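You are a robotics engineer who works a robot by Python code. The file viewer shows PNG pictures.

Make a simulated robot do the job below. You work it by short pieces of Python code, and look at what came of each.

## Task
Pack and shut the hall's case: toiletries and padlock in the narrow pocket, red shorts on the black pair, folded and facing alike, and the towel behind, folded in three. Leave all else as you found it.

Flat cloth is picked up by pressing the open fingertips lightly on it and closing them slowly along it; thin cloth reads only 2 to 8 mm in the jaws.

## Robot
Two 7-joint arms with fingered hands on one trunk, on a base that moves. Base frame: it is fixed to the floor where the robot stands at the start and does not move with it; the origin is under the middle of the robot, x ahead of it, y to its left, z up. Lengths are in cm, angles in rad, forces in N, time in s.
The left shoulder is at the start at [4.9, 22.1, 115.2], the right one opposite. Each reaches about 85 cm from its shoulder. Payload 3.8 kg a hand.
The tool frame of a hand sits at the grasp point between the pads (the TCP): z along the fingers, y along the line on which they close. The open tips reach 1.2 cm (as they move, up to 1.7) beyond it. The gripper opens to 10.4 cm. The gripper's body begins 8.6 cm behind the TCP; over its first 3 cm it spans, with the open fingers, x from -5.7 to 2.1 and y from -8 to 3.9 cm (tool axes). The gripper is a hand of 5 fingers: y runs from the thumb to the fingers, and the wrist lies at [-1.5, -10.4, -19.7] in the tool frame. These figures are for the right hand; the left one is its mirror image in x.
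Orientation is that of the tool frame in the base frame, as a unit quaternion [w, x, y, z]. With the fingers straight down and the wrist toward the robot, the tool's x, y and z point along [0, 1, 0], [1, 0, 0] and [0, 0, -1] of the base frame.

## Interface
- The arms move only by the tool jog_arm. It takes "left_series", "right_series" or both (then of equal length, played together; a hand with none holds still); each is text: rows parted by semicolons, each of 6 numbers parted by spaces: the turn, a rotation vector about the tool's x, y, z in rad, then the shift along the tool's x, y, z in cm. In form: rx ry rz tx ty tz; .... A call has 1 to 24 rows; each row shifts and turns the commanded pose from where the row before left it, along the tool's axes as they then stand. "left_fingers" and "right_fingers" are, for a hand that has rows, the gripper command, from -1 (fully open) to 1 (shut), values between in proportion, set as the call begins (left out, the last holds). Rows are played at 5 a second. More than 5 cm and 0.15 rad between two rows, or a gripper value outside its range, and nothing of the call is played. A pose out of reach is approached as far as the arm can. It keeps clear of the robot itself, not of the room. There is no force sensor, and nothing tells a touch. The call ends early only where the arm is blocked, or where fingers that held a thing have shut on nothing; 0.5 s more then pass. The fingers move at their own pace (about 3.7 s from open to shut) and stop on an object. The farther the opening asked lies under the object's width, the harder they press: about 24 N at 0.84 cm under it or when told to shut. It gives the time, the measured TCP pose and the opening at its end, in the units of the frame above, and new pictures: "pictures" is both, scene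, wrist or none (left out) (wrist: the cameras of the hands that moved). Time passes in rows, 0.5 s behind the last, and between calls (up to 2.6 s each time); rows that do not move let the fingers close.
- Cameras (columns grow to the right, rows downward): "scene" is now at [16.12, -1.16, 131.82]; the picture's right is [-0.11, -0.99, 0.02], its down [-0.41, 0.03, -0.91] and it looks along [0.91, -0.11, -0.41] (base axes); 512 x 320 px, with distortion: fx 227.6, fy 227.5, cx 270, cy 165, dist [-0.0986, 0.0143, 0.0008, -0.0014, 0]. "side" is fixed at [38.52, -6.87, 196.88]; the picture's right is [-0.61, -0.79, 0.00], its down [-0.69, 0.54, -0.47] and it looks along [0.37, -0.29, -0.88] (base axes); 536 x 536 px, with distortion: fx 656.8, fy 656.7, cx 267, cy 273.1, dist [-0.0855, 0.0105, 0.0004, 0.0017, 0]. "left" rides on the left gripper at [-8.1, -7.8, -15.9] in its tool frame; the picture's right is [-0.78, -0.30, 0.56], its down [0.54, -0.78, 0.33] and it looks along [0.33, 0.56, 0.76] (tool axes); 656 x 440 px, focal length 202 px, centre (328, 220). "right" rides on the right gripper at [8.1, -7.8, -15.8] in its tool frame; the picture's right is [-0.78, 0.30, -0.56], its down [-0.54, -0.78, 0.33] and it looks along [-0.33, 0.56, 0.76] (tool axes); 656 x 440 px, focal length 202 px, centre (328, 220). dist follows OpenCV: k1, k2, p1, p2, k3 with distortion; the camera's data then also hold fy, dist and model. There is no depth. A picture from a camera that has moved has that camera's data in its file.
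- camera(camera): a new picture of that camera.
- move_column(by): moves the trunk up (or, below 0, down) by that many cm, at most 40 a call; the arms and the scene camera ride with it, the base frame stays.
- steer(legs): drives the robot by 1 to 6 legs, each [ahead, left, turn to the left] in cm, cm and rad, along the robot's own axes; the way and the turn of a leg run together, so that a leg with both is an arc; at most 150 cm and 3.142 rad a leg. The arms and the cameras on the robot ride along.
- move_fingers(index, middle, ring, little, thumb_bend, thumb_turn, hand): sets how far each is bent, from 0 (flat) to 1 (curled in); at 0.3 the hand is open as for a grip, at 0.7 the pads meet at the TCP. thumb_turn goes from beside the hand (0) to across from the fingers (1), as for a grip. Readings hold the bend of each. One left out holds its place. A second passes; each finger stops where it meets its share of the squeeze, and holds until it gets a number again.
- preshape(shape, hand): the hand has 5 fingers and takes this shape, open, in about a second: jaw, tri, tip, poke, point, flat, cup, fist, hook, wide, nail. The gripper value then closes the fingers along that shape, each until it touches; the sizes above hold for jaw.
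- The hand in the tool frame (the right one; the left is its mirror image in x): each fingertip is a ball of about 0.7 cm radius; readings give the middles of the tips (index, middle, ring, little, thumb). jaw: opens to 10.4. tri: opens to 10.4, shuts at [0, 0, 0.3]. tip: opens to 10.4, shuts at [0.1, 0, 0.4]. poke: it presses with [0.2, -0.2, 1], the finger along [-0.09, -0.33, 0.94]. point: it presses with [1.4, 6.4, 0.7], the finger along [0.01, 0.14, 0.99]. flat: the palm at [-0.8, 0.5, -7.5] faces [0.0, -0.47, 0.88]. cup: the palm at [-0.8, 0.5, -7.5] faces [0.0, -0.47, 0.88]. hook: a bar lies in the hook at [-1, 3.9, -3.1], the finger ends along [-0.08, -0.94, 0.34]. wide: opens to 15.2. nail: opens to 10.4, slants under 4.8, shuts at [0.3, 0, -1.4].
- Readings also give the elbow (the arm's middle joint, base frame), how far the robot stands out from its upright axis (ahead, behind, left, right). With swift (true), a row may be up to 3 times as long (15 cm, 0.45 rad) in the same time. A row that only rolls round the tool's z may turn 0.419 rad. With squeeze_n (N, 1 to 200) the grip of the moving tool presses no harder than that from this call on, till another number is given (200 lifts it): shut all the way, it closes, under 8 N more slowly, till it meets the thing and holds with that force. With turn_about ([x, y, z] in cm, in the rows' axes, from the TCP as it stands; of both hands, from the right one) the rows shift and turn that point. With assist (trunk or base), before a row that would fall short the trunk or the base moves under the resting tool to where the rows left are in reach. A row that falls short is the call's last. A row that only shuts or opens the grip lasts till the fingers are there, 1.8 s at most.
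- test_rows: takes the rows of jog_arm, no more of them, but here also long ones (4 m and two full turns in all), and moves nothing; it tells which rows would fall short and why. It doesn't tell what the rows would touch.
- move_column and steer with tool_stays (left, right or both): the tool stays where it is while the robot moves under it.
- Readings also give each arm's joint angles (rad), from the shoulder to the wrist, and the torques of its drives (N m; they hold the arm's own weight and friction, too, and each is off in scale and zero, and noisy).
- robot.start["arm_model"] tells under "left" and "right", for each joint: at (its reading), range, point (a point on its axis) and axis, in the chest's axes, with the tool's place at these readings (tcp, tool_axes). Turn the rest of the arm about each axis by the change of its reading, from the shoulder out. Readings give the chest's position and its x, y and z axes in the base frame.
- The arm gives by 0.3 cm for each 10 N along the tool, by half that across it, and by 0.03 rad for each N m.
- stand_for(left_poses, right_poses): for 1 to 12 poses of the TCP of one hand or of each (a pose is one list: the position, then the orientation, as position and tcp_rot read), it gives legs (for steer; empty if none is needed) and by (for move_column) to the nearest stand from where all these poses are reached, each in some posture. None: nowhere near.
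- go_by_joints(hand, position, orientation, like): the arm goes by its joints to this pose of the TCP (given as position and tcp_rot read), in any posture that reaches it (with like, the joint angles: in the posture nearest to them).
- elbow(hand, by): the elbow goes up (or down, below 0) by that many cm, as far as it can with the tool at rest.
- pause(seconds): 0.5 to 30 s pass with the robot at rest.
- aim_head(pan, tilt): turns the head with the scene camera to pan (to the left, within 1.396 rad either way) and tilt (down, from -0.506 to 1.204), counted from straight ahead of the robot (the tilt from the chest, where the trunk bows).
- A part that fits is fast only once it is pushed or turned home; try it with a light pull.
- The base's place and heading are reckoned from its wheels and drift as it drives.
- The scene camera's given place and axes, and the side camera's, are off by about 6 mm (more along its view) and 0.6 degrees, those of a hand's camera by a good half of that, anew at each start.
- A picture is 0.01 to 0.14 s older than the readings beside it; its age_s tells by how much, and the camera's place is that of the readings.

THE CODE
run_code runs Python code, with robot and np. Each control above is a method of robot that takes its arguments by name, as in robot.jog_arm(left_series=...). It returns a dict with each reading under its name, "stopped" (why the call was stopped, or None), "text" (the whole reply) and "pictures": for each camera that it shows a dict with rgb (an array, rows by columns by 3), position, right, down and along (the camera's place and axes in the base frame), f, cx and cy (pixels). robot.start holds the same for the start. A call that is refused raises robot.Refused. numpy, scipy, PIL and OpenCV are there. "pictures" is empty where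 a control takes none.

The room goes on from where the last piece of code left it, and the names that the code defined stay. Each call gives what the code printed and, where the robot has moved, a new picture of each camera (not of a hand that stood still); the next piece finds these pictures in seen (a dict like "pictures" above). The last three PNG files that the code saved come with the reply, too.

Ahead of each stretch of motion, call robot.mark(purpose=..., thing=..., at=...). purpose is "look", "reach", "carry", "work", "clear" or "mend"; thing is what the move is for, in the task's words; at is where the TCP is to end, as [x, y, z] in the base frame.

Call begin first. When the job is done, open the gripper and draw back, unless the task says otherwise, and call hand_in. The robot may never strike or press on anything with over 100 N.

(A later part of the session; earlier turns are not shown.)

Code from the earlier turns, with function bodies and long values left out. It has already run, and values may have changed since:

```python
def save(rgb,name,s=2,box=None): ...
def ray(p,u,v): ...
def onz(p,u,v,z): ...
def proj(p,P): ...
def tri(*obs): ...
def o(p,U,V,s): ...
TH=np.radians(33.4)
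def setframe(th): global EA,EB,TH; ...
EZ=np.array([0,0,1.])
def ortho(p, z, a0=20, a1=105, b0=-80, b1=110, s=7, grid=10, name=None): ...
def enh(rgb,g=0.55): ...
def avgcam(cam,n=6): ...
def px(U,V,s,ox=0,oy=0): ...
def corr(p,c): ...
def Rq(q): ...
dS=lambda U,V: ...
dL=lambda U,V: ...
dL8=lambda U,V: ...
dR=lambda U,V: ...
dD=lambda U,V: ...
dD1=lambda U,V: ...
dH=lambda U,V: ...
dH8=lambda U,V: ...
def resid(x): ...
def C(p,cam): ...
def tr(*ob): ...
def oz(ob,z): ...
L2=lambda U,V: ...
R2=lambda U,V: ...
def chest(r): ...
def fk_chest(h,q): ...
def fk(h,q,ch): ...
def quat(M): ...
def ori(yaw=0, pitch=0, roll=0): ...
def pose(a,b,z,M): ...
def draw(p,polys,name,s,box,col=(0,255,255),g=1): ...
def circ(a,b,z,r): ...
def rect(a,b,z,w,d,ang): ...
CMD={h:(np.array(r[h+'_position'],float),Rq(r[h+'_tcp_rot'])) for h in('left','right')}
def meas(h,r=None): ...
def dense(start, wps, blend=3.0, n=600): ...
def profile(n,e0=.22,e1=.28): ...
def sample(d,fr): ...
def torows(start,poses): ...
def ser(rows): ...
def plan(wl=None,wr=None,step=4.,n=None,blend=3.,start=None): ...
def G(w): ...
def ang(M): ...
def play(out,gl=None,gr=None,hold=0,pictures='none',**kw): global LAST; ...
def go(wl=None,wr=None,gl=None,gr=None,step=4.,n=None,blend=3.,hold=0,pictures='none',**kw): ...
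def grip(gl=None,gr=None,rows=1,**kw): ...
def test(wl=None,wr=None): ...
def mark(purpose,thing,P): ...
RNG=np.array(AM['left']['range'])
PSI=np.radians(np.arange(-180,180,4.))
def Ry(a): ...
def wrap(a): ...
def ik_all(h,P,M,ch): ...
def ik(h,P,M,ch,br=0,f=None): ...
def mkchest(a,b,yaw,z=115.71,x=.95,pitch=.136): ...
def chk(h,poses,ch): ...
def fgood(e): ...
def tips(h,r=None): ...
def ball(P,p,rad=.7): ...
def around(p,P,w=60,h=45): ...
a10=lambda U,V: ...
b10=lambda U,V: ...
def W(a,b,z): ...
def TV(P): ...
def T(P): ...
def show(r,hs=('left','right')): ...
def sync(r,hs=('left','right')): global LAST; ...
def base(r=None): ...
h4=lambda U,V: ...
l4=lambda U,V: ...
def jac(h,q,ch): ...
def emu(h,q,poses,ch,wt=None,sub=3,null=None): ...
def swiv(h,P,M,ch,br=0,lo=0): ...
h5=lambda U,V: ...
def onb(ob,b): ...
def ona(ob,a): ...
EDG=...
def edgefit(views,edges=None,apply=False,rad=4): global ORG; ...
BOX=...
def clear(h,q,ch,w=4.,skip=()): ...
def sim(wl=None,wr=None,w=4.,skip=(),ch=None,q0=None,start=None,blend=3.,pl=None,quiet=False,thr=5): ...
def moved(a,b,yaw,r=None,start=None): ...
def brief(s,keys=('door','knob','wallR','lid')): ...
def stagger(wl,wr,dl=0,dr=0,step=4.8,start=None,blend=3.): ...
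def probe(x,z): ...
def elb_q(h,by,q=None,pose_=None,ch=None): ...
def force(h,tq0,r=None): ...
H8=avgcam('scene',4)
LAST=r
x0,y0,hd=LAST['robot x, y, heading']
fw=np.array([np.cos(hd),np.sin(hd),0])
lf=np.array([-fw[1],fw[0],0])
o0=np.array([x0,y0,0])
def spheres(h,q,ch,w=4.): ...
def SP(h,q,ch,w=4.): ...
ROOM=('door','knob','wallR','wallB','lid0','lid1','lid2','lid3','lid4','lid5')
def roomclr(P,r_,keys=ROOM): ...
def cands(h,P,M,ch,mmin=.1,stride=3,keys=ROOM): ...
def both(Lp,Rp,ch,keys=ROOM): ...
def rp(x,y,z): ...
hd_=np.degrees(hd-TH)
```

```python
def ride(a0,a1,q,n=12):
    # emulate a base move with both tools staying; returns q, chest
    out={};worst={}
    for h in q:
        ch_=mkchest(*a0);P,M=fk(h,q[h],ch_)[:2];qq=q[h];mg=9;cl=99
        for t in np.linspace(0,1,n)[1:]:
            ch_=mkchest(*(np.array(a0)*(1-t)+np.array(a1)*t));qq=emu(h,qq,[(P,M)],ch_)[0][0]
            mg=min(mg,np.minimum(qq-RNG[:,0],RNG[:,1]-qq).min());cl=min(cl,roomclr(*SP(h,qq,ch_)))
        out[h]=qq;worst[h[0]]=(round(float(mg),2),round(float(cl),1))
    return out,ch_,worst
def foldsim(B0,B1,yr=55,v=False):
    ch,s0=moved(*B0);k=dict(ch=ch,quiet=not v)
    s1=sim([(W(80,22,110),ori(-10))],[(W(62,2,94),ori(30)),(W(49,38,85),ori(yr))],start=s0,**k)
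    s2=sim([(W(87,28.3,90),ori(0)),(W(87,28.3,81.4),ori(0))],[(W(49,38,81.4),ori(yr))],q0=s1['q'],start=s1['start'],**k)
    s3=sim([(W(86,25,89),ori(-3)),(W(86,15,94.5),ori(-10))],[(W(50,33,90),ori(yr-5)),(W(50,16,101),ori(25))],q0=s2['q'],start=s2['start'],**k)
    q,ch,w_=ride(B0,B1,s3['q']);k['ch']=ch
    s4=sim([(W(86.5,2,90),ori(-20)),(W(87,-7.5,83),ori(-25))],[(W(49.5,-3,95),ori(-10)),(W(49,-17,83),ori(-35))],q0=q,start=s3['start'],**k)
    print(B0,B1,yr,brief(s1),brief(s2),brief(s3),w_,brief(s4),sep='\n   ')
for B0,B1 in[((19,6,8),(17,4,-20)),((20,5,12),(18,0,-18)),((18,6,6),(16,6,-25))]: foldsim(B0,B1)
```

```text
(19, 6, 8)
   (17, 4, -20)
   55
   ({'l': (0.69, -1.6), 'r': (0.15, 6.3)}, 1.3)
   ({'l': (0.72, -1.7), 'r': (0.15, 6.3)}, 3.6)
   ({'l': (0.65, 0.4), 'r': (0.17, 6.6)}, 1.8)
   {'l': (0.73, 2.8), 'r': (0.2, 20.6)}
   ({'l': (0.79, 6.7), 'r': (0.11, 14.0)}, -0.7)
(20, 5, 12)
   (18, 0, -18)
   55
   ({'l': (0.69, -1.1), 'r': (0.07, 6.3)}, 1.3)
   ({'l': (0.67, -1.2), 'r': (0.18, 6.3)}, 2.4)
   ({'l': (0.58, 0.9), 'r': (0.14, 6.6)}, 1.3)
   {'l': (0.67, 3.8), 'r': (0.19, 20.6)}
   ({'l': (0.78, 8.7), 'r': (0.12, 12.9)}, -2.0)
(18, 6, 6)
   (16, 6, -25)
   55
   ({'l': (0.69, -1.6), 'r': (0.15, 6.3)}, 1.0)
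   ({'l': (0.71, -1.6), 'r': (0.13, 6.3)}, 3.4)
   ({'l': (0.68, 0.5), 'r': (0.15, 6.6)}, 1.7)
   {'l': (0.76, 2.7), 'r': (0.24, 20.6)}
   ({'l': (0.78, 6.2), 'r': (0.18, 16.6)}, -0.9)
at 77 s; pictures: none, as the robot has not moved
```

```python
foldsim((19,5,8),(17,4,-20),v=True)
```

```text
left n 36 margin 0.69 j2@0 end q [ 1.99  0.56 -1.56  1.4   1.45 -1.21  0.57] elbow [ 43.87  44.09 122.69] {'door': (-1.1, 'up', 34)}
right n 36 margin 0.14 j2@35 end q [ 1.65 -0.26 -1.83  1.52  0.91 -1.01  1.23] elbow [ 52.6   -2.17 113.02] {'table': (3.7, 'tip', 35)}
arm-arm (1.0, 'cam', 'cam', 7)
left n 16 margin 0.72 j4@15 end q [ 1.55  0.41 -1.75  0.97  1.2  -0.72  0.65] elbow [ 46.74  40.33 110.3 ] {'door': (-1.1, 'up', 2), 'wallB': (2.8, 'fing', 15), 'table': (0.1, 'tip', 15)}
right n 16 margin 0.12 j2@15 end q [ 1.59 -0.28 -1.9   1.47  0.84 -0.97  1.25] elbow [ 52.15  -1.76 111.2 ] {'table': (0.1, 'tip', 15)}
arm-arm (3.2, 'el', 'wr', 15)
left n 15 margin 0.67 j2@14 end q [ 1.75  0.27 -1.68  1.1   1.28 -0.96  0.63] elbow [ 48.68  36.6  116.14] {'door': (0.9, 'up', 4), 'wallB': (2.9, 'fing', 0), 'table': (0.7, 'tip', 0)}
right n 15 margin 0.14 j2@0 end q [ 1.95  0.35 -1.54  2.31  1.18 -1.57  1.69] elbow [ 55.2  -19.53 122.27] {'table': (1.0, 'tip', 0)}
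arm-arm (1.4, 'up', 'cam', 5)
left n 20 margin 0.79 j3@16 end q [ 1.59  0.44 -1.77  1.07  1.14 -0.79  0.79] elbow [ 58.26  23.02 111.4 ] {'wallB': (3.1, 'fing', 18), 'table': (1.7, 'tip', 19)}
right n 20 margin 0.11 j4@13 end q [ 1.73  0.67 -2.05  2.37  0.66 -1.55  2.12] elbow [ 31.57 -41.97 114.42] {'table': (1.7, 'tip', 19), 'caseL': (1.6, 'curl', 19), 'div': (4.6, 'curl', 19)}
arm-arm (-0.7, 'sh', 'cam', 0)
(19, 5, 8)
   (17, 4, -20)
   55
   ({'l': (0.69, -1.1), 'r': (0.14, 6.3)}, 1.0)
   ({'l': (0.72, -1.1), 'r': (0.12, 6.3)}, 3.2)
   ({'l': (0.67, 0.9), 'r': (0.14, 6.6)}, 1.4)
   {'l': (0.75, 3.5), 'r': (0.23, 20.6)}
   ({'l': (0.79, 6.7), 'r': (0.11, 14.0)}, -0.7)
at 77 s; pictures: none, as the robot has not moved
```

```python
import time
def run(seq,q,start,ch,step=4.9):
    # quick joint-path emulation; seq = list of (wl,wr)
    mg=9;rc=99;aa=99;where={}
    for si,(wl,wr) in enumerate(seq):
        pl=plan(wl,wr,step=step,start=start);Qs={}
        n=len(next(iter(pl.values())))
        for h in('left','right'):
            Qs[h]=np.array([t[0] for t in emu(h,q[h],pl[h],ch,sub=2)]) if h in pl else np.array([q[h]]*n)
            m=np.minimum(Qs[h]-RNG[:,0],RNG[:,1]-Qs[h]);m[:,3]=np.minimum(m[:,3],Qs[h][:,3]-.25)
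            if m.min()<mg: mg=m.min();where['mg']=(si,h[0],int(m.min(0).argmin())+1)
        for i in list(range(0,n,2))+[n-1]:
            A,ra=SP('left',Qs['left'][i],ch);B,rb=SP('right',Qs['right'][i],ch)
            c=roomclr(np.r_[A,B],np.r_[ra,rb],[k for k in ROOM if k!='wallB'])
            d=(np.linalg.norm(A[:,None]-B[None],axis=-1)-ra[:,None]-rb).min()
            if c<rc: rc=c;where['rc']=(si,i)
            if d<aa: aa=d;where['aa']=(si,i)
        q={h:Qs[h][-1] for h in Qs};start={h:(pl[h][-1] if h in pl else start[h]) for h in Qs}
    return q,start,mg,rc,aa,where
QN={h:np.array(LAST[h+'_joint angles']) for h in('left','right')}
def trial(x):
    a,b,yaw,yr,yl,el,er,hm,bm,a1,b1,y1=x
    ch,s0=moved(a,b,yaw);q=dict(QN)
    if el>1.5: q['left']=elb_q('left',el,q['left'],s0['left'],ch)
    if er<-1.5: q['right']=elb_q('right',er,q['right'],s0['right'],ch)
    seq=[([(W(82,14,108),ori(-15))],[(W(66,-8,96),ori(20)),(W(56,12,87),ori(45)),(W(49,38,84),ori(yr))]),
         ([(W(87,28.3,88),ori(yl)),(W(87,28.3,81.4),ori(yl))],[(W(49,38,81.4),ori(yr))]),
         ([(W(86,25,87),ori(yl-3)),(W(86,10+(bm-10)*.65,81+hm*.8),ori(-10))],[(W(50,31,87),ori(yr-8)),(W(50,bm,81+hm),ori(20))])]
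    q,s,mg,rc,aa,w1=run(seq,q,s0,ch)
    q,ch,w_=ride((a,b,yaw),(a1,b1,y1),q,5)
    q,s,mg2,rc2,aa2,w2=run([([(W(86.5,0,88),ori(-20)),(W(87,-7.5,83),ori(-25))],[(W(49.5,-6,91),ori(-10)),(W(49,-17,83),ori(-35))])],q,s,ch)
    mg=min(mg,mg2,w_['l'][0],w_['r'][0]);rc=min(rc,rc2);aa=min(aa,aa2)
    return min(mg*25,rc+1.5,aa),round(mg,2),round(rc,1),round(aa,1),w1,w2
lo=np.array([17,0,2,45,-12,0,-12,10,0,10,-6,-28]);hi=np.array([22,7,18,72,8,9,0,15,14,18,6,-8])
rng=np.random.default_rng(0);t0=time.time();best=None;x=np.array([20,4,11,60,0,5,0,12,8,14,2,-18.]);best=(trial(x),x);n=0
while time.time()-t0<100:
    y=np.clip(best[1]+(hi-lo)*rng.normal(size=12)*.18*(rng.random(12)<.45),lo,hi);t=trial(y);n+=1
    if t[0]>=best[0][0]: best=(t,y)
print(n,best)
```

```text
649 ((np.float64(2.983882259060534), np.float64(0.12), np.float64(1.8), np.float64(3.0), {'mg': (2, 'r', 4), 'rc': (1, 4), 'aa': (0, 2)}, {'mg': (0, 'l', 4), 'rc': (0, 0), 'aa': (0, 0)}), array([ 19.32,   3.78,   8.35,  68.28, -10.7 ,   6.15,  -6.76,  10.  ,
        12.38,  11.54,   3.51, -18.37]))
at 77 s; pictures: none, as the robot has not moved
```

```python
def trial(x,v=False):
    a,b,yaw,yr,yl,hb,hz,hy,a1,b1,y1,ye=x
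    ch,s0=moved(a,b,yaw);q=dict(QN)
    seq=[(None,[(W(62,-12,95),ori(15)),(W(54,10,87),ori(40)),(W(49,38,84),ori(yr)),(W(49,38,81.4),ori(yr))]),
         (None,[(W(49.5,33,87),ori(yr-5)),(W(51,hb,hz),ori(hy))])]
    q,s,mg,rc,aa,w1=run(seq,q,s0,ch)
    # base moves, right tool stays, left arm rides
    qr,ch1,w_=ride((a,b,yaw),(a1,b1,y1),{'right':q['right']},5);q['right']=qr['right'];s['left']=fk('left',q['left'],ch1)[:2]
    seq=[([(W(82,12,102),ori(-20)),(W(87,28.3,87),ori(yl)),(W(87,28.3,81.4),ori(yl))],None),
         ([(W(86.5,24,88),ori(yl)),(W(86.5,10,93),ori(-15)),(W(86.5,0,89),ori(-20)),(W(87,-7.5,83),ori(-25))],[(W(50,4,94),ori(hy-25)),(W(49.5,-8,90),ori(ye+12)),(W(49,-17,83),ori(ye))])]
    q,s,mg2,rc2,aa2,w2=run(seq,q,s,ch1)
    if v: print(mg,rc,aa,mg2,rc2,aa2,w_)
    mg=min(mg,mg2,w_['r'][0]);rc=min(rc,rc2);aa=min(aa,aa2)
    return round(min(mg*25,rc+1.5,aa),2),round(mg,2),round(rc,1),round(aa,1),w1,w2
lo=np.array([10,0,2,45,-25,14,87,10,10,-8,-28,-45]);hi=np.array([18,7,22,70,5,28,93,50,18,6,-5,-15])
t0=time.time();x=np.array([16,4,12,55,-10,19,90,30,13,2,-17.,-35]);best=(trial(x,True),x);print(best);n=0
while time.time()-t0<100:
    y=np.clip(best[1]+(hi-lo)*rng.normal(size=12)*.18*(rng.random(12)<.45),lo,hi);t=trial(y);n+=1
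    if t[0]>=best[0][0]: best=(t,y)
print(n,best);trial(best[1],True)
```

```text
0.036064719546947455 2.139895203959348 3.9238368082380037 0.18292241679388546 4.057364954286134 2.3852851845756233 {'r': (0.18, 18.2)}
((np.float64(0.9), np.float64(0.04), np.float64(2.1), np.float64(2.4), {'mg': (0, 'r', 4), 'rc': (0, 0), 'aa': (0, 2)}, {'mg': (0, 'r', 2), 'rc': (0, 12), 'aa': (0, 0)}), array([ 16.,   4.,  12.,  55., -10.,  19.,  90.,  30.,  13.,   2., -17.,
       -35.]))
751 ((np.float64(3.67), np.float64(0.15), np.float64(2.2), np.float64(3.7), {'mg': (0, 'r', 2), 'rc': (0, 0), 'aa': (0, 2)}, {'mg': (1, 'l', 4), 'rc': (0, 12), 'aa': (0, 0)}), array([ 12.88,   4.34,   9.84,  50.94, -18.87,  17.73,  88.82,  41.01,
        10.97,   2.55, -17.76, -36.74]))
0.16515127407973065 2.2098543541706803 3.666621259862296 0.1478232263716479 3.913775268539421 4.644550273027747 {'r': (0.26, 19.9)}
at 77 s; pictures: none, as the robot has not moved
```

```python
def leg_to(a,b,yaw,frm=None):
    b0=base() if frm is None else np.array(frm);th=np.radians(yaw-b0[2]);h0=np.radians(b0[2]);d=np.array([a-b0[0],b-b0[1]])
    d=np.array([[np.cos(h0),np.sin(h0)],[-np.sin(h0),np.cos(h0)]])@d
    if abs(th)>1e-3: d=np.linalg.solve(np.array([[np.sin(th),-(1-np.cos(th))],[1-np.cos(th),np.sin(th)]])/th,d)
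    return [round(float(d[0]),2),round(float(d[1]),2),round(float(th),4)]
def drive(a,b,yaw,**kw):
    r=robot.steer(legs=[leg_to(a,b,yaw)],**kw);sync(r);show(r);print('base',base(),r['stands out'],r['chest position']);return r
mark('reach','red shorts',W(49,38,81.4))
r=drive(13.2,4,10)
r=robot.aim_head(pan=0.1,tilt=0.8);LAST=r
H10=avgcam('scene',4);L10=avgcam('left',3);R11=avgcam('right',3)
edgefit([(C(H10,'scene'),list(EDG))]);edgefit([(C(L10,'left'),list(EDG))]);edgefit([(C(R11,'right'),list(EDG))])
ortho(C(H10,'scene'),80.35,a0=30,a1=100,b0=-30,b1=60,s=14,grid=5,name='a.png');
```

```text
t 79.0 stopped None
  left tcp [ 69.17   4.37 106.1 ] err [0. 0. 0.] 0.0 w 4.8 elbow [ 41.06  36.92 121.79] q [ 1.93  0.28 -1.55  1.46  1.45 -1.11  0.58] tq [12.43  0.9   4.34 -0.3  -0.46  0.51  0.01]
  right tcp [ 76.3  -14.3  113.08] err [0. 0. 0.] 0.0 w 5.28 elbow [ 41.59 -37.21 123.21] q [ 2.19  1.03 -1.71  1.59  1.49 -1.29  0.56] tq [17.44 -4.67  7.18 -1.65 -0.61  0.83 -0.06]
base [13.24  3.85 10.36] [65.0, 38.0, 33.0, 52.0] [9.4, 11.42, 115.75]
shift [ 0.51 -0.16] deg 0.1 [('leftbot', 10, -0.0), ('farfloor', 21, 0.0), ('fartop', 17, 0.0)]
shift [0.66 0.05] deg -0.01 [('leftbot', 4, 0.1), ('farfloor', 24, 0.1), ('rightfloor', 10, -0.0), ('fartop', 21, -0.1)]
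shift [ 0.66 -0.2 ] deg 0.35 [('farfloor', 11, 0.0), ('rightfloor', 15, 0.0), ('fartop', 8, -0.2)]
at 80 s; pictures: scene, right, left, side, a.png
```

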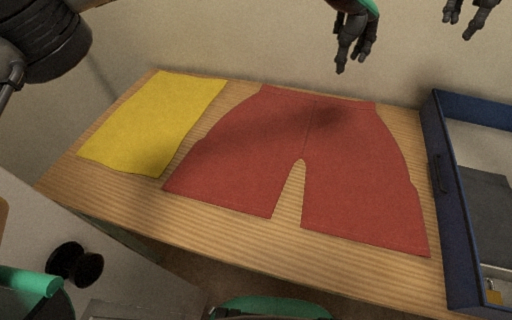

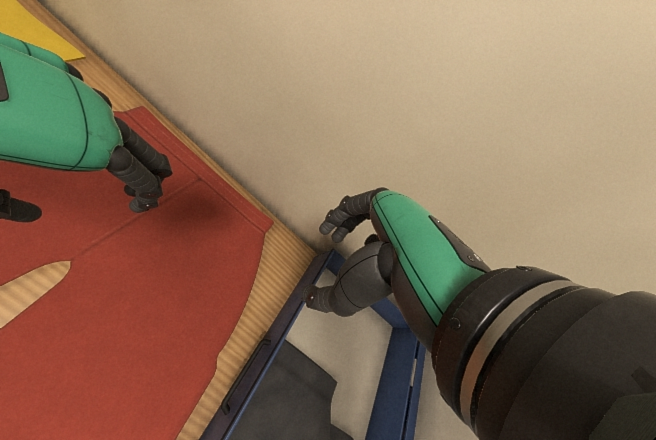

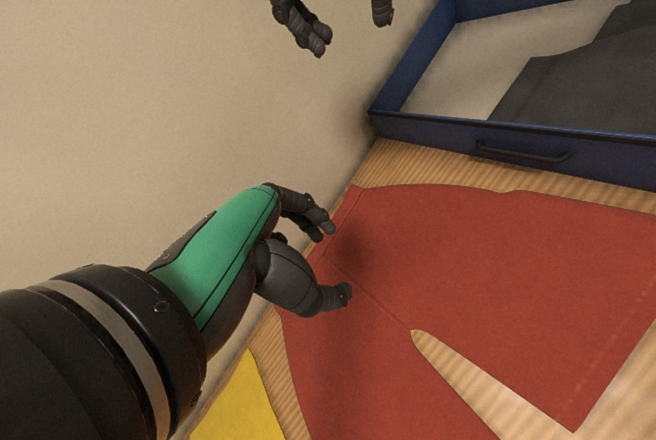

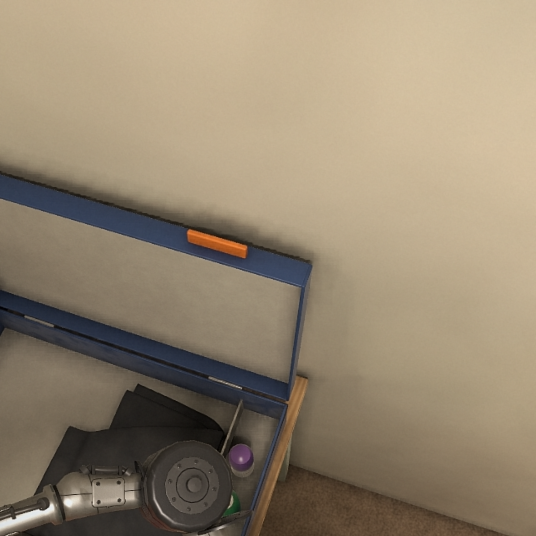

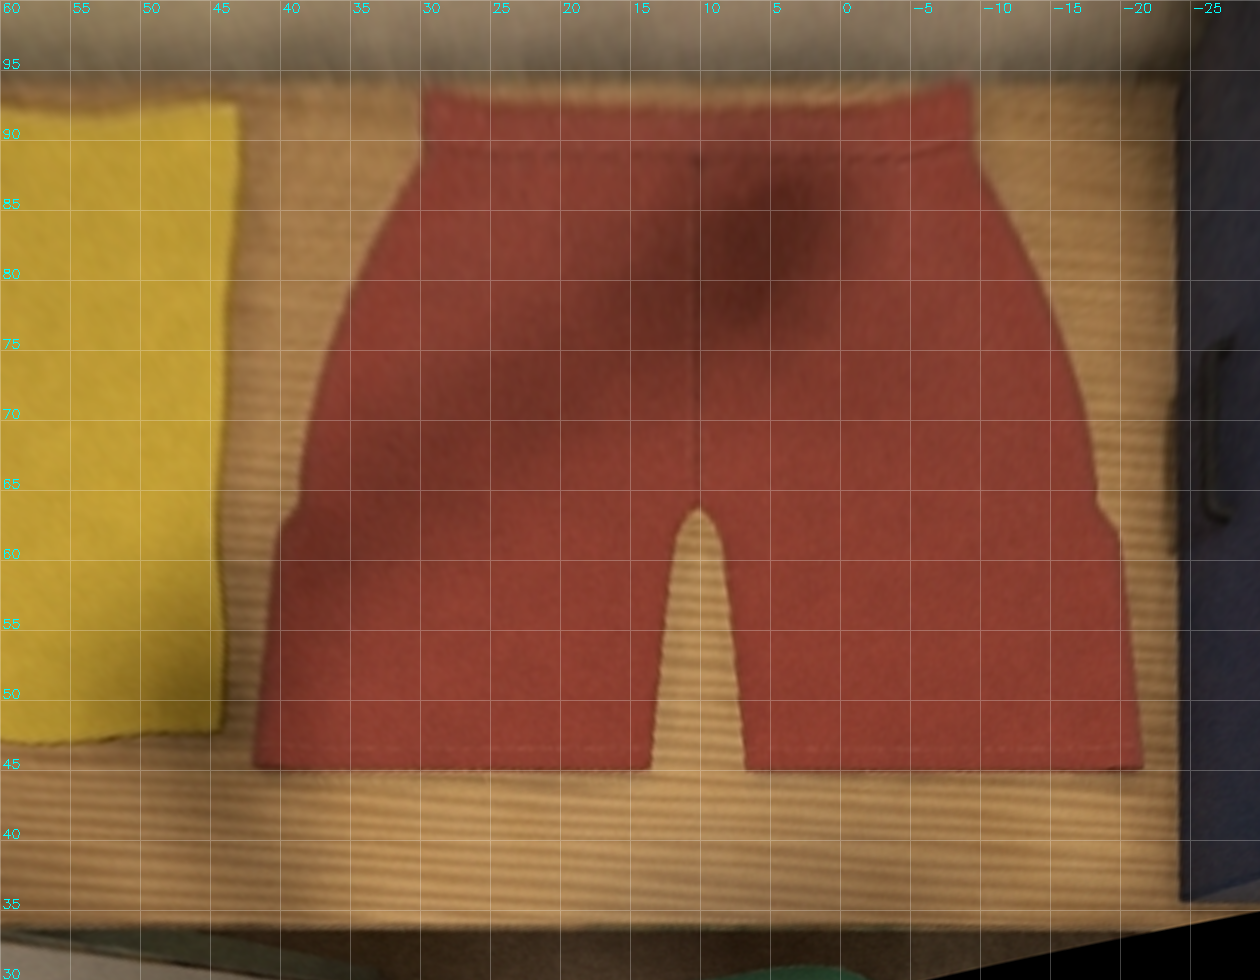

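```python
Mh=ori(53)
wr=[(W(63,-13,95),ori(15)),(W(54,10,87.5),ori(40)),(W(48,37.9,85),Mh),(W(48,37.9,82.2),Mh)]
s1=sim(None,wr,w=5)
if s1['aa'][0]>2.5 and s1['info']['right'][0]>.08:
    r=go(None,wr,step=4.6)
    R12=avgcam('right',3);q=C(R12,'right')
    draw(q,[np.array([W(45.1,30,80.35),W(45.1,41.9,80.35),W(55,41.0,80.35)])]+[ball(t,q) for t in tips('right')[[0,1,4]]],'a.png',6,around(q,meas('right')[0],95,75),g=.7);print(T(tips('right')))
```

```text
right n 40 margin 0.17 j2@39 end q [ 1.58 -0.23 -1.85  1.37  0.89 -0.95  1.15] elbow [ 47.37  -2.71 110.92] {'table': (0.9, 'tip', 39)}
arm-arm (3.5, 'cam', 'cam', 6)
t 85.1 stopped None
  right tcp [48.15 37.98 82.08] err [ 0.15  0.08 -0.12] 0.006 w 5.28 elbow [ 46.24  -3.78 105.1 ] q [ 1.35 -0.2  -1.64  1.36  0.7  -1.1   0.98] tq [17.53 -4.34  6.61  2.36 -0.92  0.53 -0.07]
[[49.54 41.11 81.66]
 [50.88 40.17 81.65]
 [49.78 35.96 87.6 ]
 [50.49 35.26 88.27]
 [45.98 35.15 81.77]]
at 85 s; pictures: scene, right, side, a.png
```

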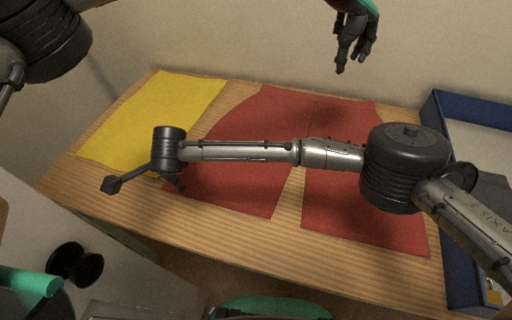

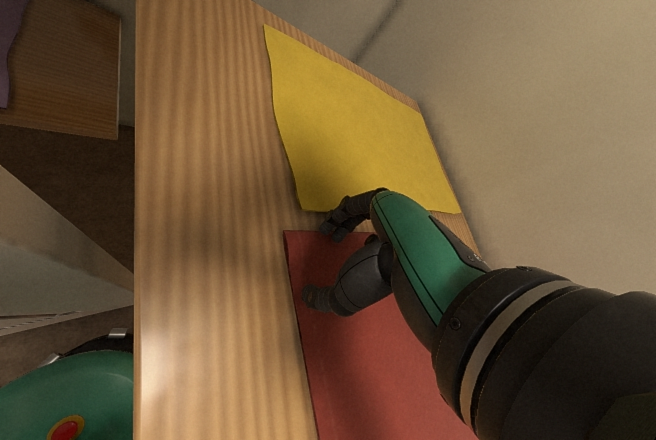

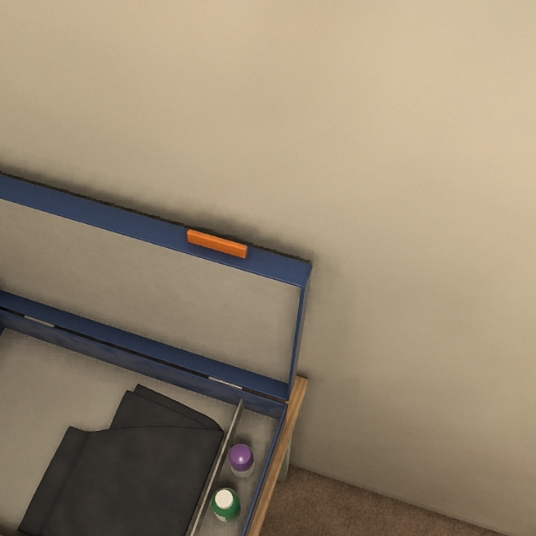

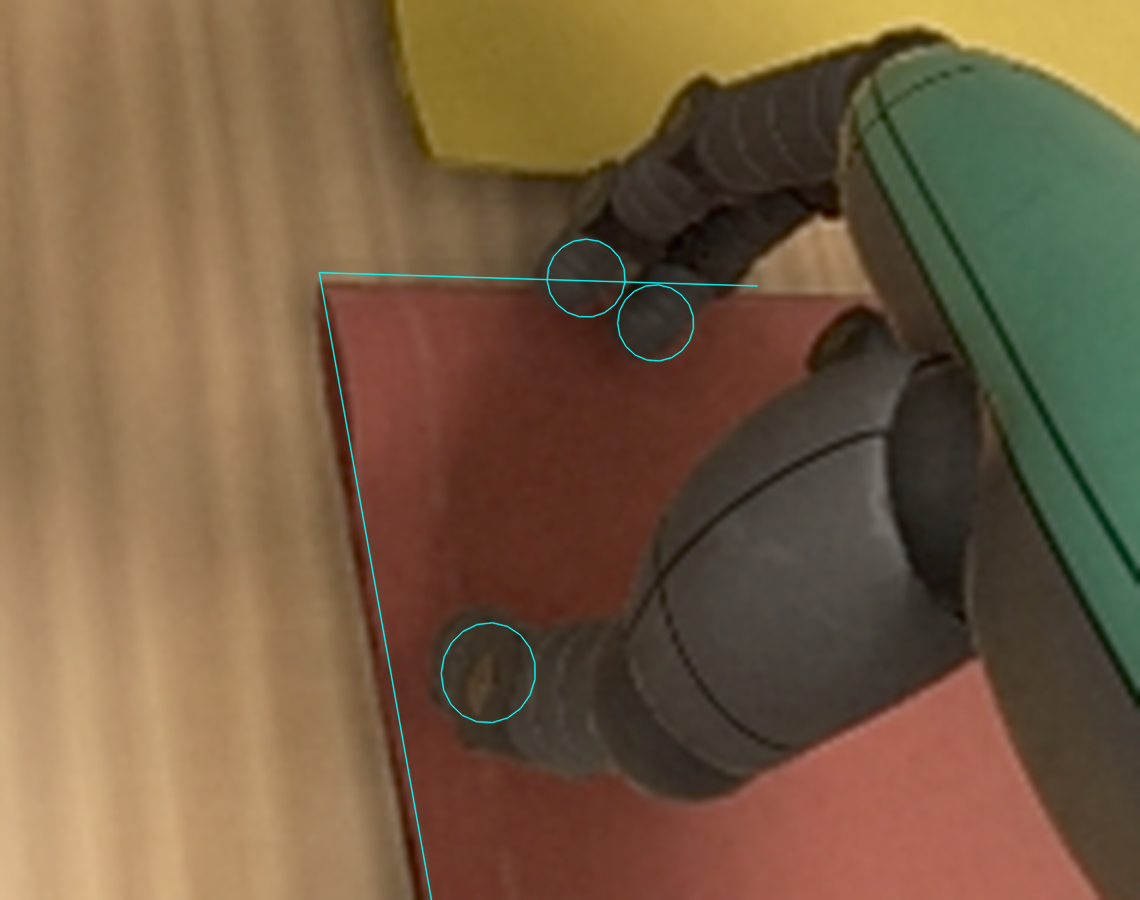

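```python
tq0=np.array(LAST['right_joint torques']);e0=TV(meas('right')[0]-CMD['right'][0])
mark('work','red shorts',W(48,37.4,81.4))
r=go(None,[(W(47.95,37.4,81.45),Mh)],step=.6);print('F',force('right',tq0),TV(meas('right')[0]-CMD['right'][0])-e0,r['right_fingertips'])
```

```text
t 85.8 stopped None
  right tcp [48.05 37.37 81.32] err [ 0.1  -0.03 -0.13] 0.005 w 5.28 elbow [ 45.97  -4.55 103.5 ] q [ 1.28 -0.17 -1.61  1.38  0.64 -1.12  0.95] tq [17.12 -5.24  6.79  3.07 -0.89  0.38 -0.06]
F [ 1.62  0.52 -0.88] [-0.05 -0.12 -0.01] [[0.79, 3.33, 0.41], [-0.85, 3.39, 0.43], [-2.54, -0.64, -5.51], [-3.53, -0.77, -6.17], [0.02, -3.57, 0.32]]
at 86 s; pictures: scene, right, side
```

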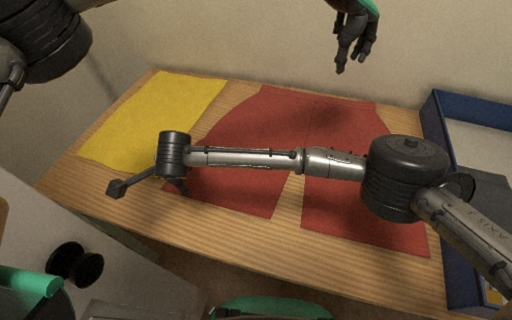

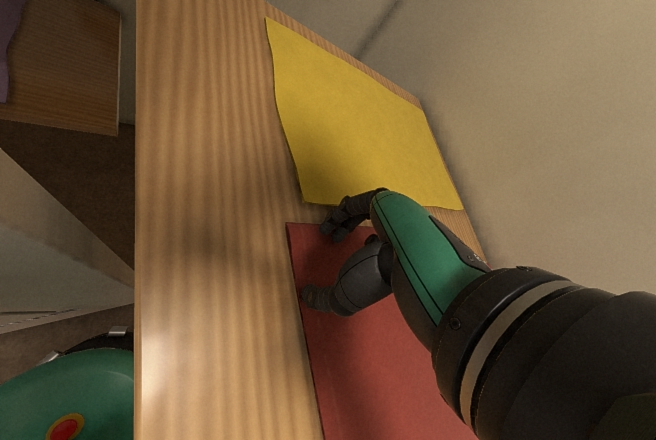

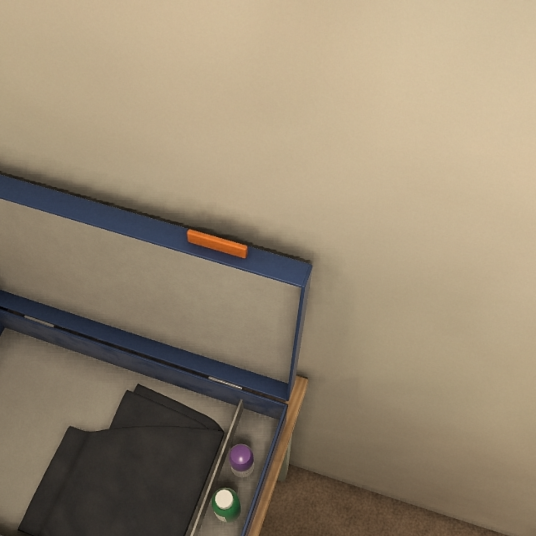

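```python
def press(h,dz,da=0,db=0):
    tq=np.array(LAST[h+'_joint torques']);e=TV(meas(h)[0]-CMD[h][0]);p,M=CMD[h]
    r=play({h:[(p+EZ*dz+EA*da+EB*db,M)]});print('dF',force(h,tq),'de',TV(meas(h)[0]-CMD[h][0])-e);return r
r=press('right',-.32,.15)
```

```text
t 86.4 stopped None
  right tcp [48.17 37.4  81.1 ] err [ 0.07  0.   -0.03] 0.006 w 5.28 elbow [ 45.85  -4.48 103.51] q [ 1.28 -0.18 -1.61  1.37  0.64 -1.11  0.95] tq [16.98 -5.69  6.47  1.87 -0.71  0.35 -0.13]
dF [-1.6  -3.99  3.15] de [-0.03  0.04  0.1 ]
at 86 s; pictures: scene, side
```

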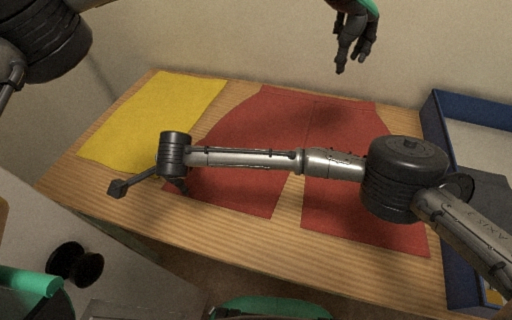

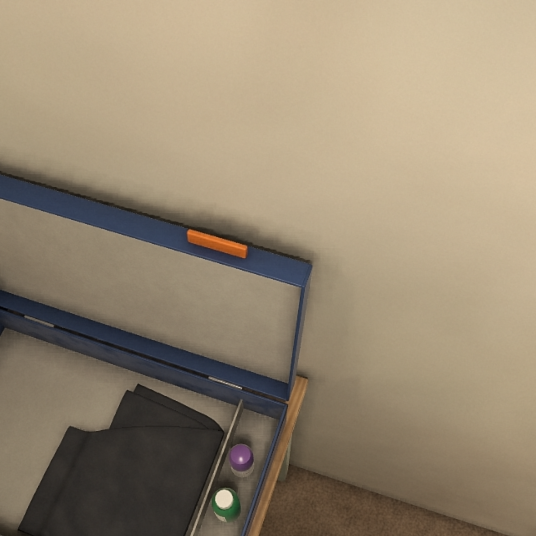

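```python
p,M=CMD['right']
r=play({'right':[(p-EZ*.15*min(1,i/7),M) for i in range(1,12)]},gr=1,squeeze_n=15)
print(r['right_fingertips'],r['right_bend'])
def look(h,name='a.png',s=6,w=95,hh=75,g=.7):
    p_=avgcam(h,2);q=C(p_,h);draw(q,[],name,s,around(q,meas(h)[0],w,hh),g=g);return p_
R13=look('right')
```

```text
t 91.0 stopped None
  right tcp [48.22 37.43 81.1 ] err [0.12 0.03 0.12] 0.005 w 0.0 elbow [ 45.85  -4.48 103.51] q [ 1.28 -0.18 -1.61  1.37  0.64 -1.11  0.95] tq [15.76 -4.65  5.52  1.89 -0.5   0.05 -0.15]
[[0.75, -0.03, 0.27], [-1.17, 0.23, 0.44], [-2.45, -0.36, -6.63], [-3.68, -0.52, -7.03], [-0.47, -1.1, 0.28]] [0.71, 0.71, 1.0, 1.0, 0.69, 1.0]
at 91 s; pictures: scene, right, side, a.png
```

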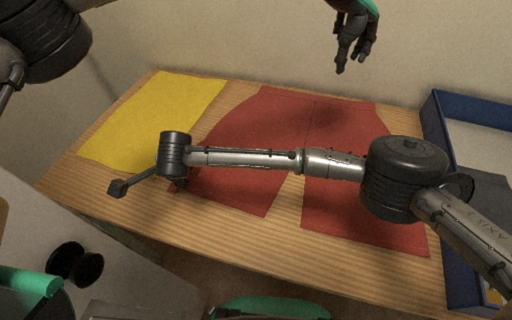

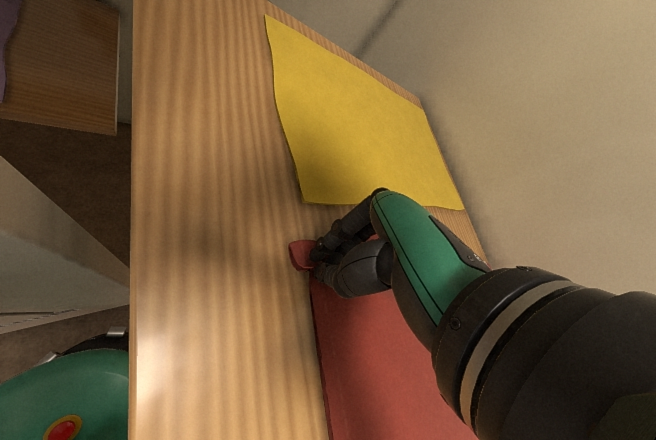

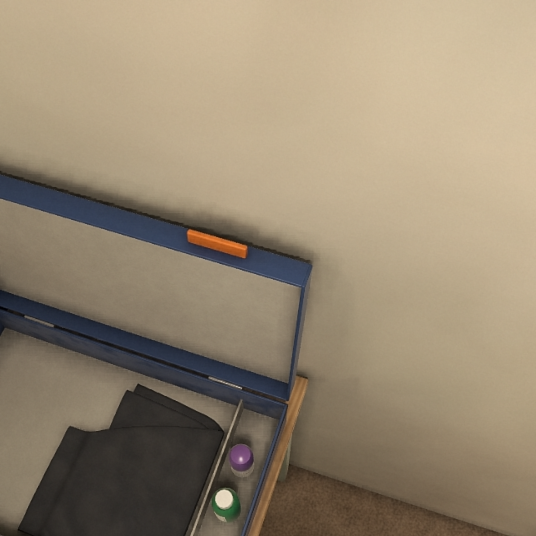

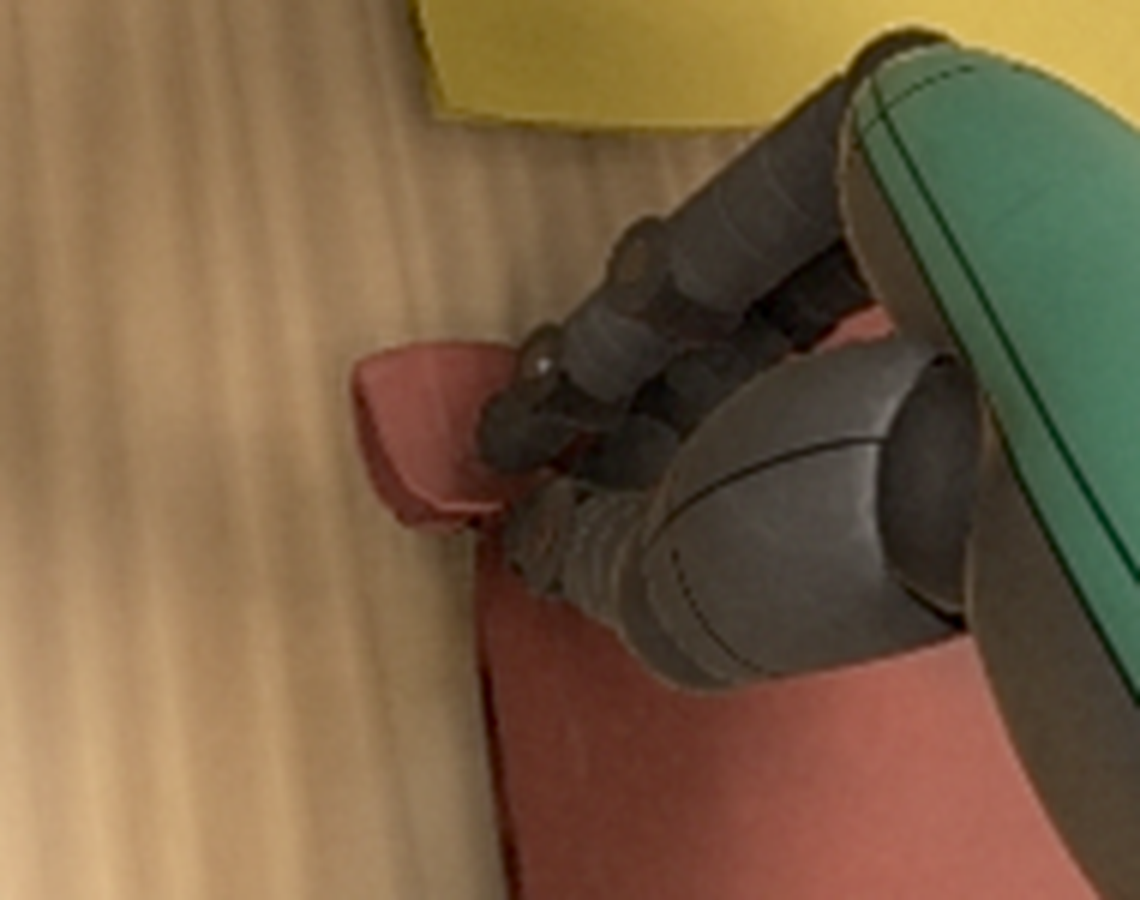

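```python
mark('work','red shorts',W(51,18,89))
r=go(None,[(W(48.4,36.5,84),ori(52)),(W(49,33,87),ori(49))],step=1.8)
print(r['right_fingertips'])
R13=look('right',s=4,w=150,hh=115)
```

```text
t 92.6 stopped None
  right tcp [49.09 33.04 86.95] err [ 0.09  0.04 -0.05] 0.005 w 0.0 elbow [ 48.14  -8.44 105.01] q [ 1.34 -0.03 -1.51  1.62  0.68 -1.28  1.  ] tq [18.28 -4.61  7.15  2.19 -0.7   0.32 -0.12]
[[0.75, -0.03, 0.27], [-1.17, 0.23, 0.44], [-2.45, -0.36, -6.63], [-3.68, -0.52, -7.03], [-0.43, -0.97, 0.31]]
at 93 s; pictures: scene, right, side, a.png
```

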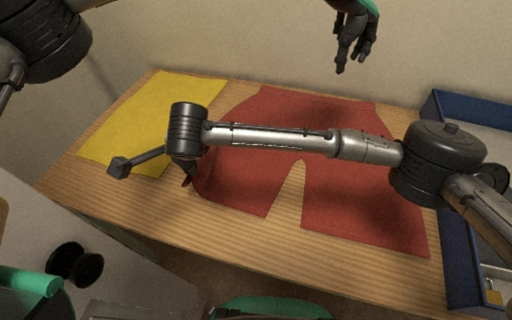

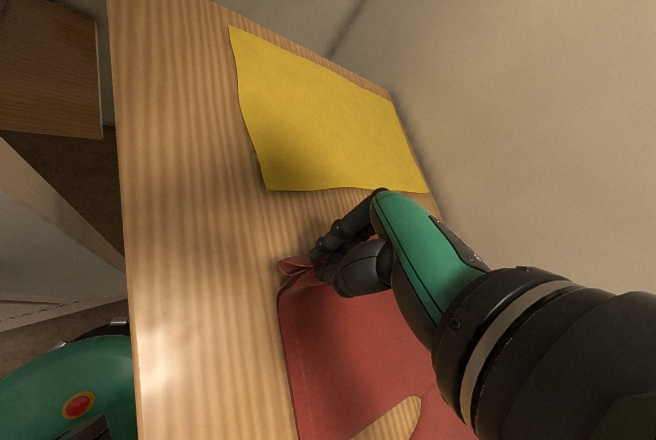

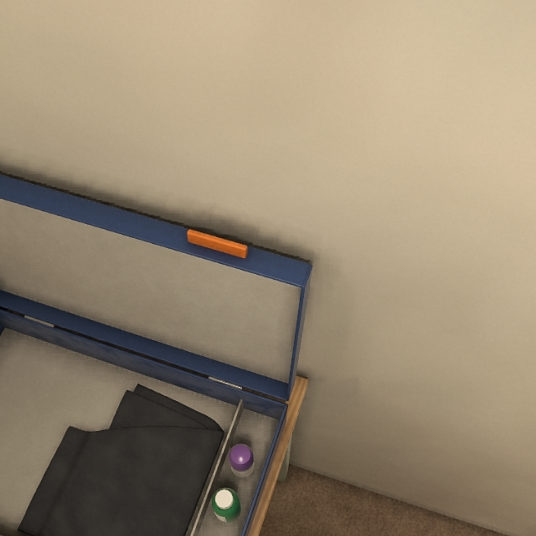

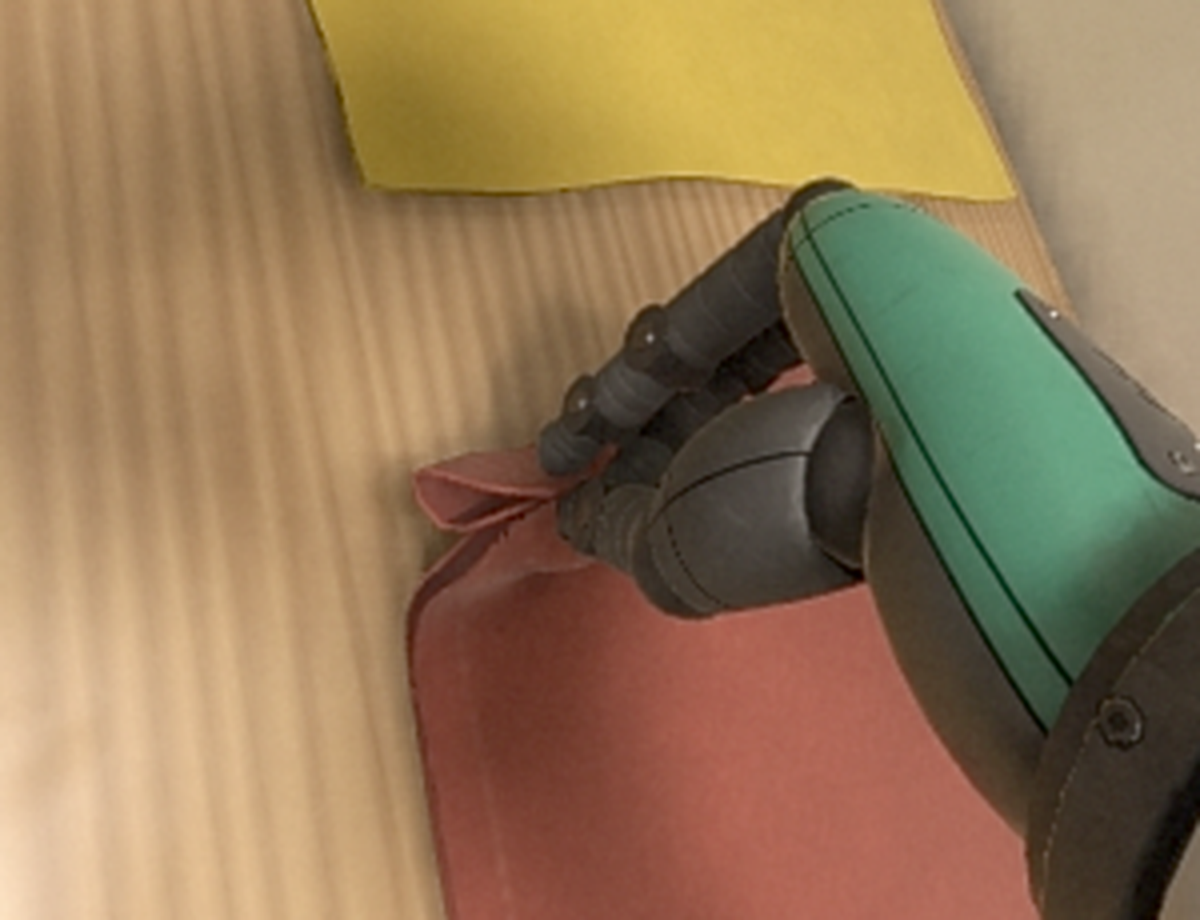

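```python
wr=[(W(50,27,90),ori(46)),(W(51,19,90.5),ori(41))]
s1=sim(None,wr,w=1)
r=go(None,wr,step=2.5)
H11=avgcam('scene',2);save(enh(H11['rgb'],.85),'a.png',3,(60,40,460,290))
print(base());q={h:np.array(LAST[h+'_joint angles']) for h in('left','right')}
print(ride(tuple(base()),(11.5,2.5,-17.5),{'right':q['right']})[2])
```

```text
right n 8 margin 0.40 j2@0 end q [ 1.35  0.41 -1.43  2.11  0.71 -1.43  1.1 ] elbow [ 49.52 -21.19 105.94] {}
arm-arm (8.5, 'up', 'cam', 2)
t 94.8 stopped None
  right tcp [51.04 18.98 90.39] err [ 0.04 -0.02 -0.11] 0.007 w 0.0 elbow [ 49.59 -21.11 106.1 ] q [ 1.36  0.41 -1.44  2.1   0.72 -1.43  1.11] tq [17.76 -2.16  7.04  1.75 -0.75  0.23 -0.13]
[13.23  3.86 10.36]
{'r': (0.25, 19.7)}
at 96 s; pictures: scene, right, side, a.png
```

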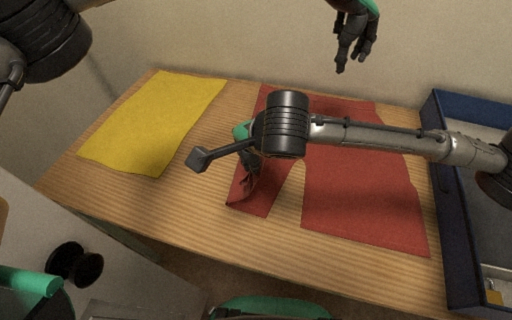

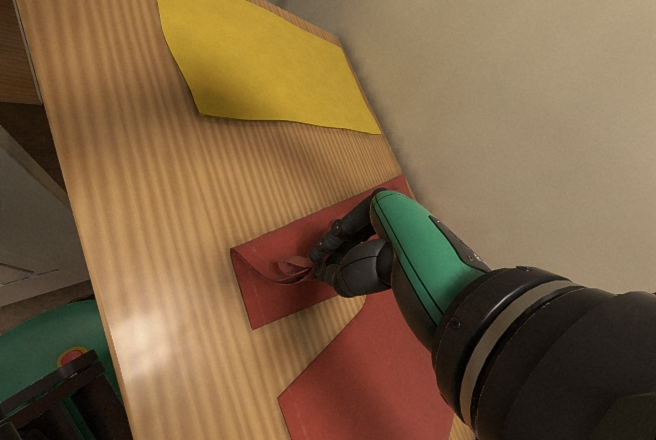

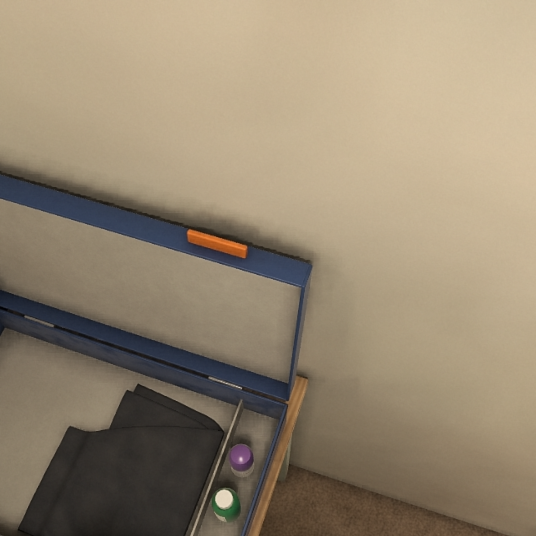

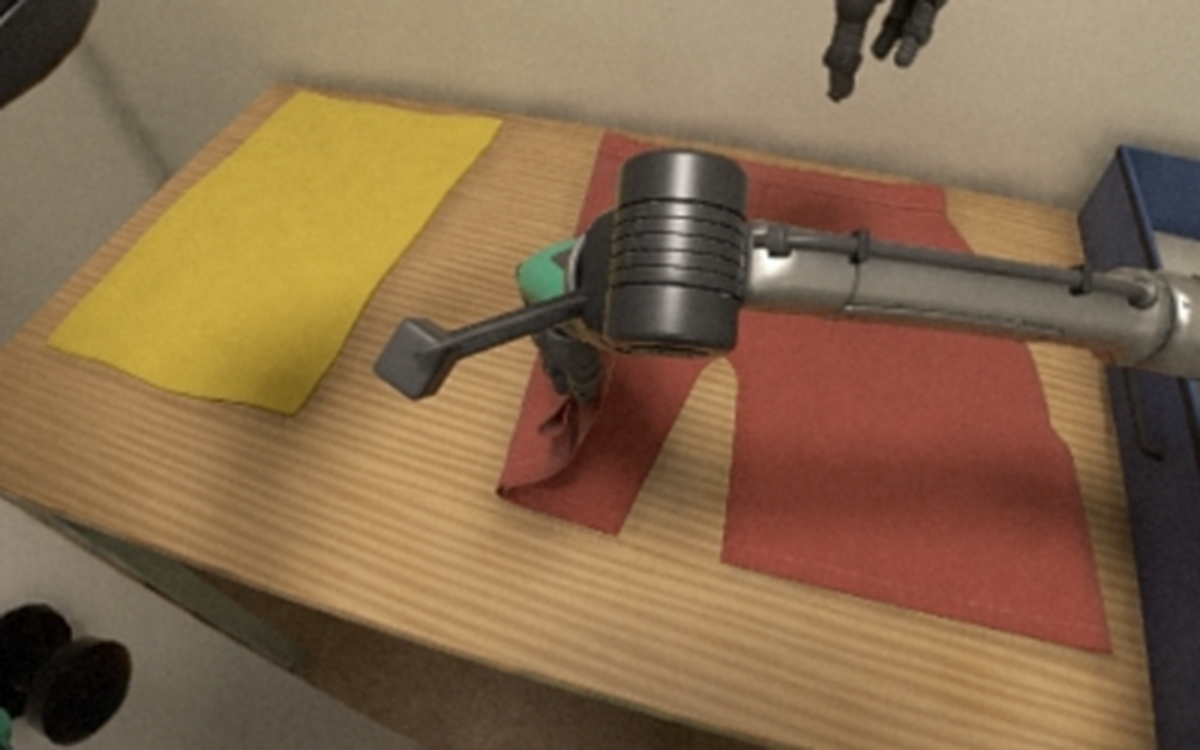

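```python
B1=(12,2.5,-17.5)
qq,ch1,w_=ride(tuple(base()),B1,q);print(w_)
A,ra=SP('left',qq['left'],ch1);B,rb=SP('right',qq['right'],ch1);aa=(np.linalg.norm(A[:,None]-B[None],axis=-1)-ra[:,None]-rb).min();print(aa)
if aa>2.5 and min(w_['l'][0],w_['r'][0])>.15:
    mark('reach','red shorts (waist corner)',W(88,27,81.3))
    r=drive(*B1,tool_stays='both')
    H12=avgcam('scene',3);L12=avgcam('left',3)
    edgefit([(C(H12,'scene'),list(EDG))]);edgefit([(C(L12,'left'),list(EDG))])
    ortho(C(H12,'scene'),80.35,a0=35,a1=100,b0=-30,b1=50,s=14,grid=5,name='a.png');ortho(C(L12,'left'),80.35,a0=35,a1=100,b0=-30,b1=50,s=14,grid=5,name='b.png')
```

```text
{'l': (0.59, 2.3), 'r': (0.25, 19.7)}
5.671374207084172
t 100.6 stopped None
  left tcp [ 69.33   4.36 106.  ] err [0. 0. 0.] 0.0 w 4.8 elbow [ 46.59  39.94 119.71] q [ 1.97  1.05 -1.57  1.93  1.35 -1.24  0.74] tq [ 9.89 -1.98  4.79 -0.26 -0.5   0.42 -0.06]
  right tcp [51.12 19.01 90.37] err [0. 0. 0.] 0.0 w 0.0 elbow [ 37.9  -21.07 106.59] q [ 1.39 -0.15 -1.5   1.66  0.82 -1.24  0.8 ] tq [15.95 -3.72  7.23  2.26 -0.69  0.61 -0.12]
base [ 11.85   2.63 -18.06] [61.0, 38.0, 53.0, 36.0] [9.38, 9.38, 115.8]
shift [0.62 0.24] deg -0.38 [('farfloor', 24, 0.2), ('rightfloor', 13, 0.0), ('fartop', 25, -0.2)]
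shift [0.47 0.16] deg 0.16 [('leftbot', 4, -0.3), ('farfloor', 24, 0.1), ('rightfloor', 11, 0.2), ('fartop', 22, -0.1)]
at 102 s; pictures: scene, side, a.png, b.png
```

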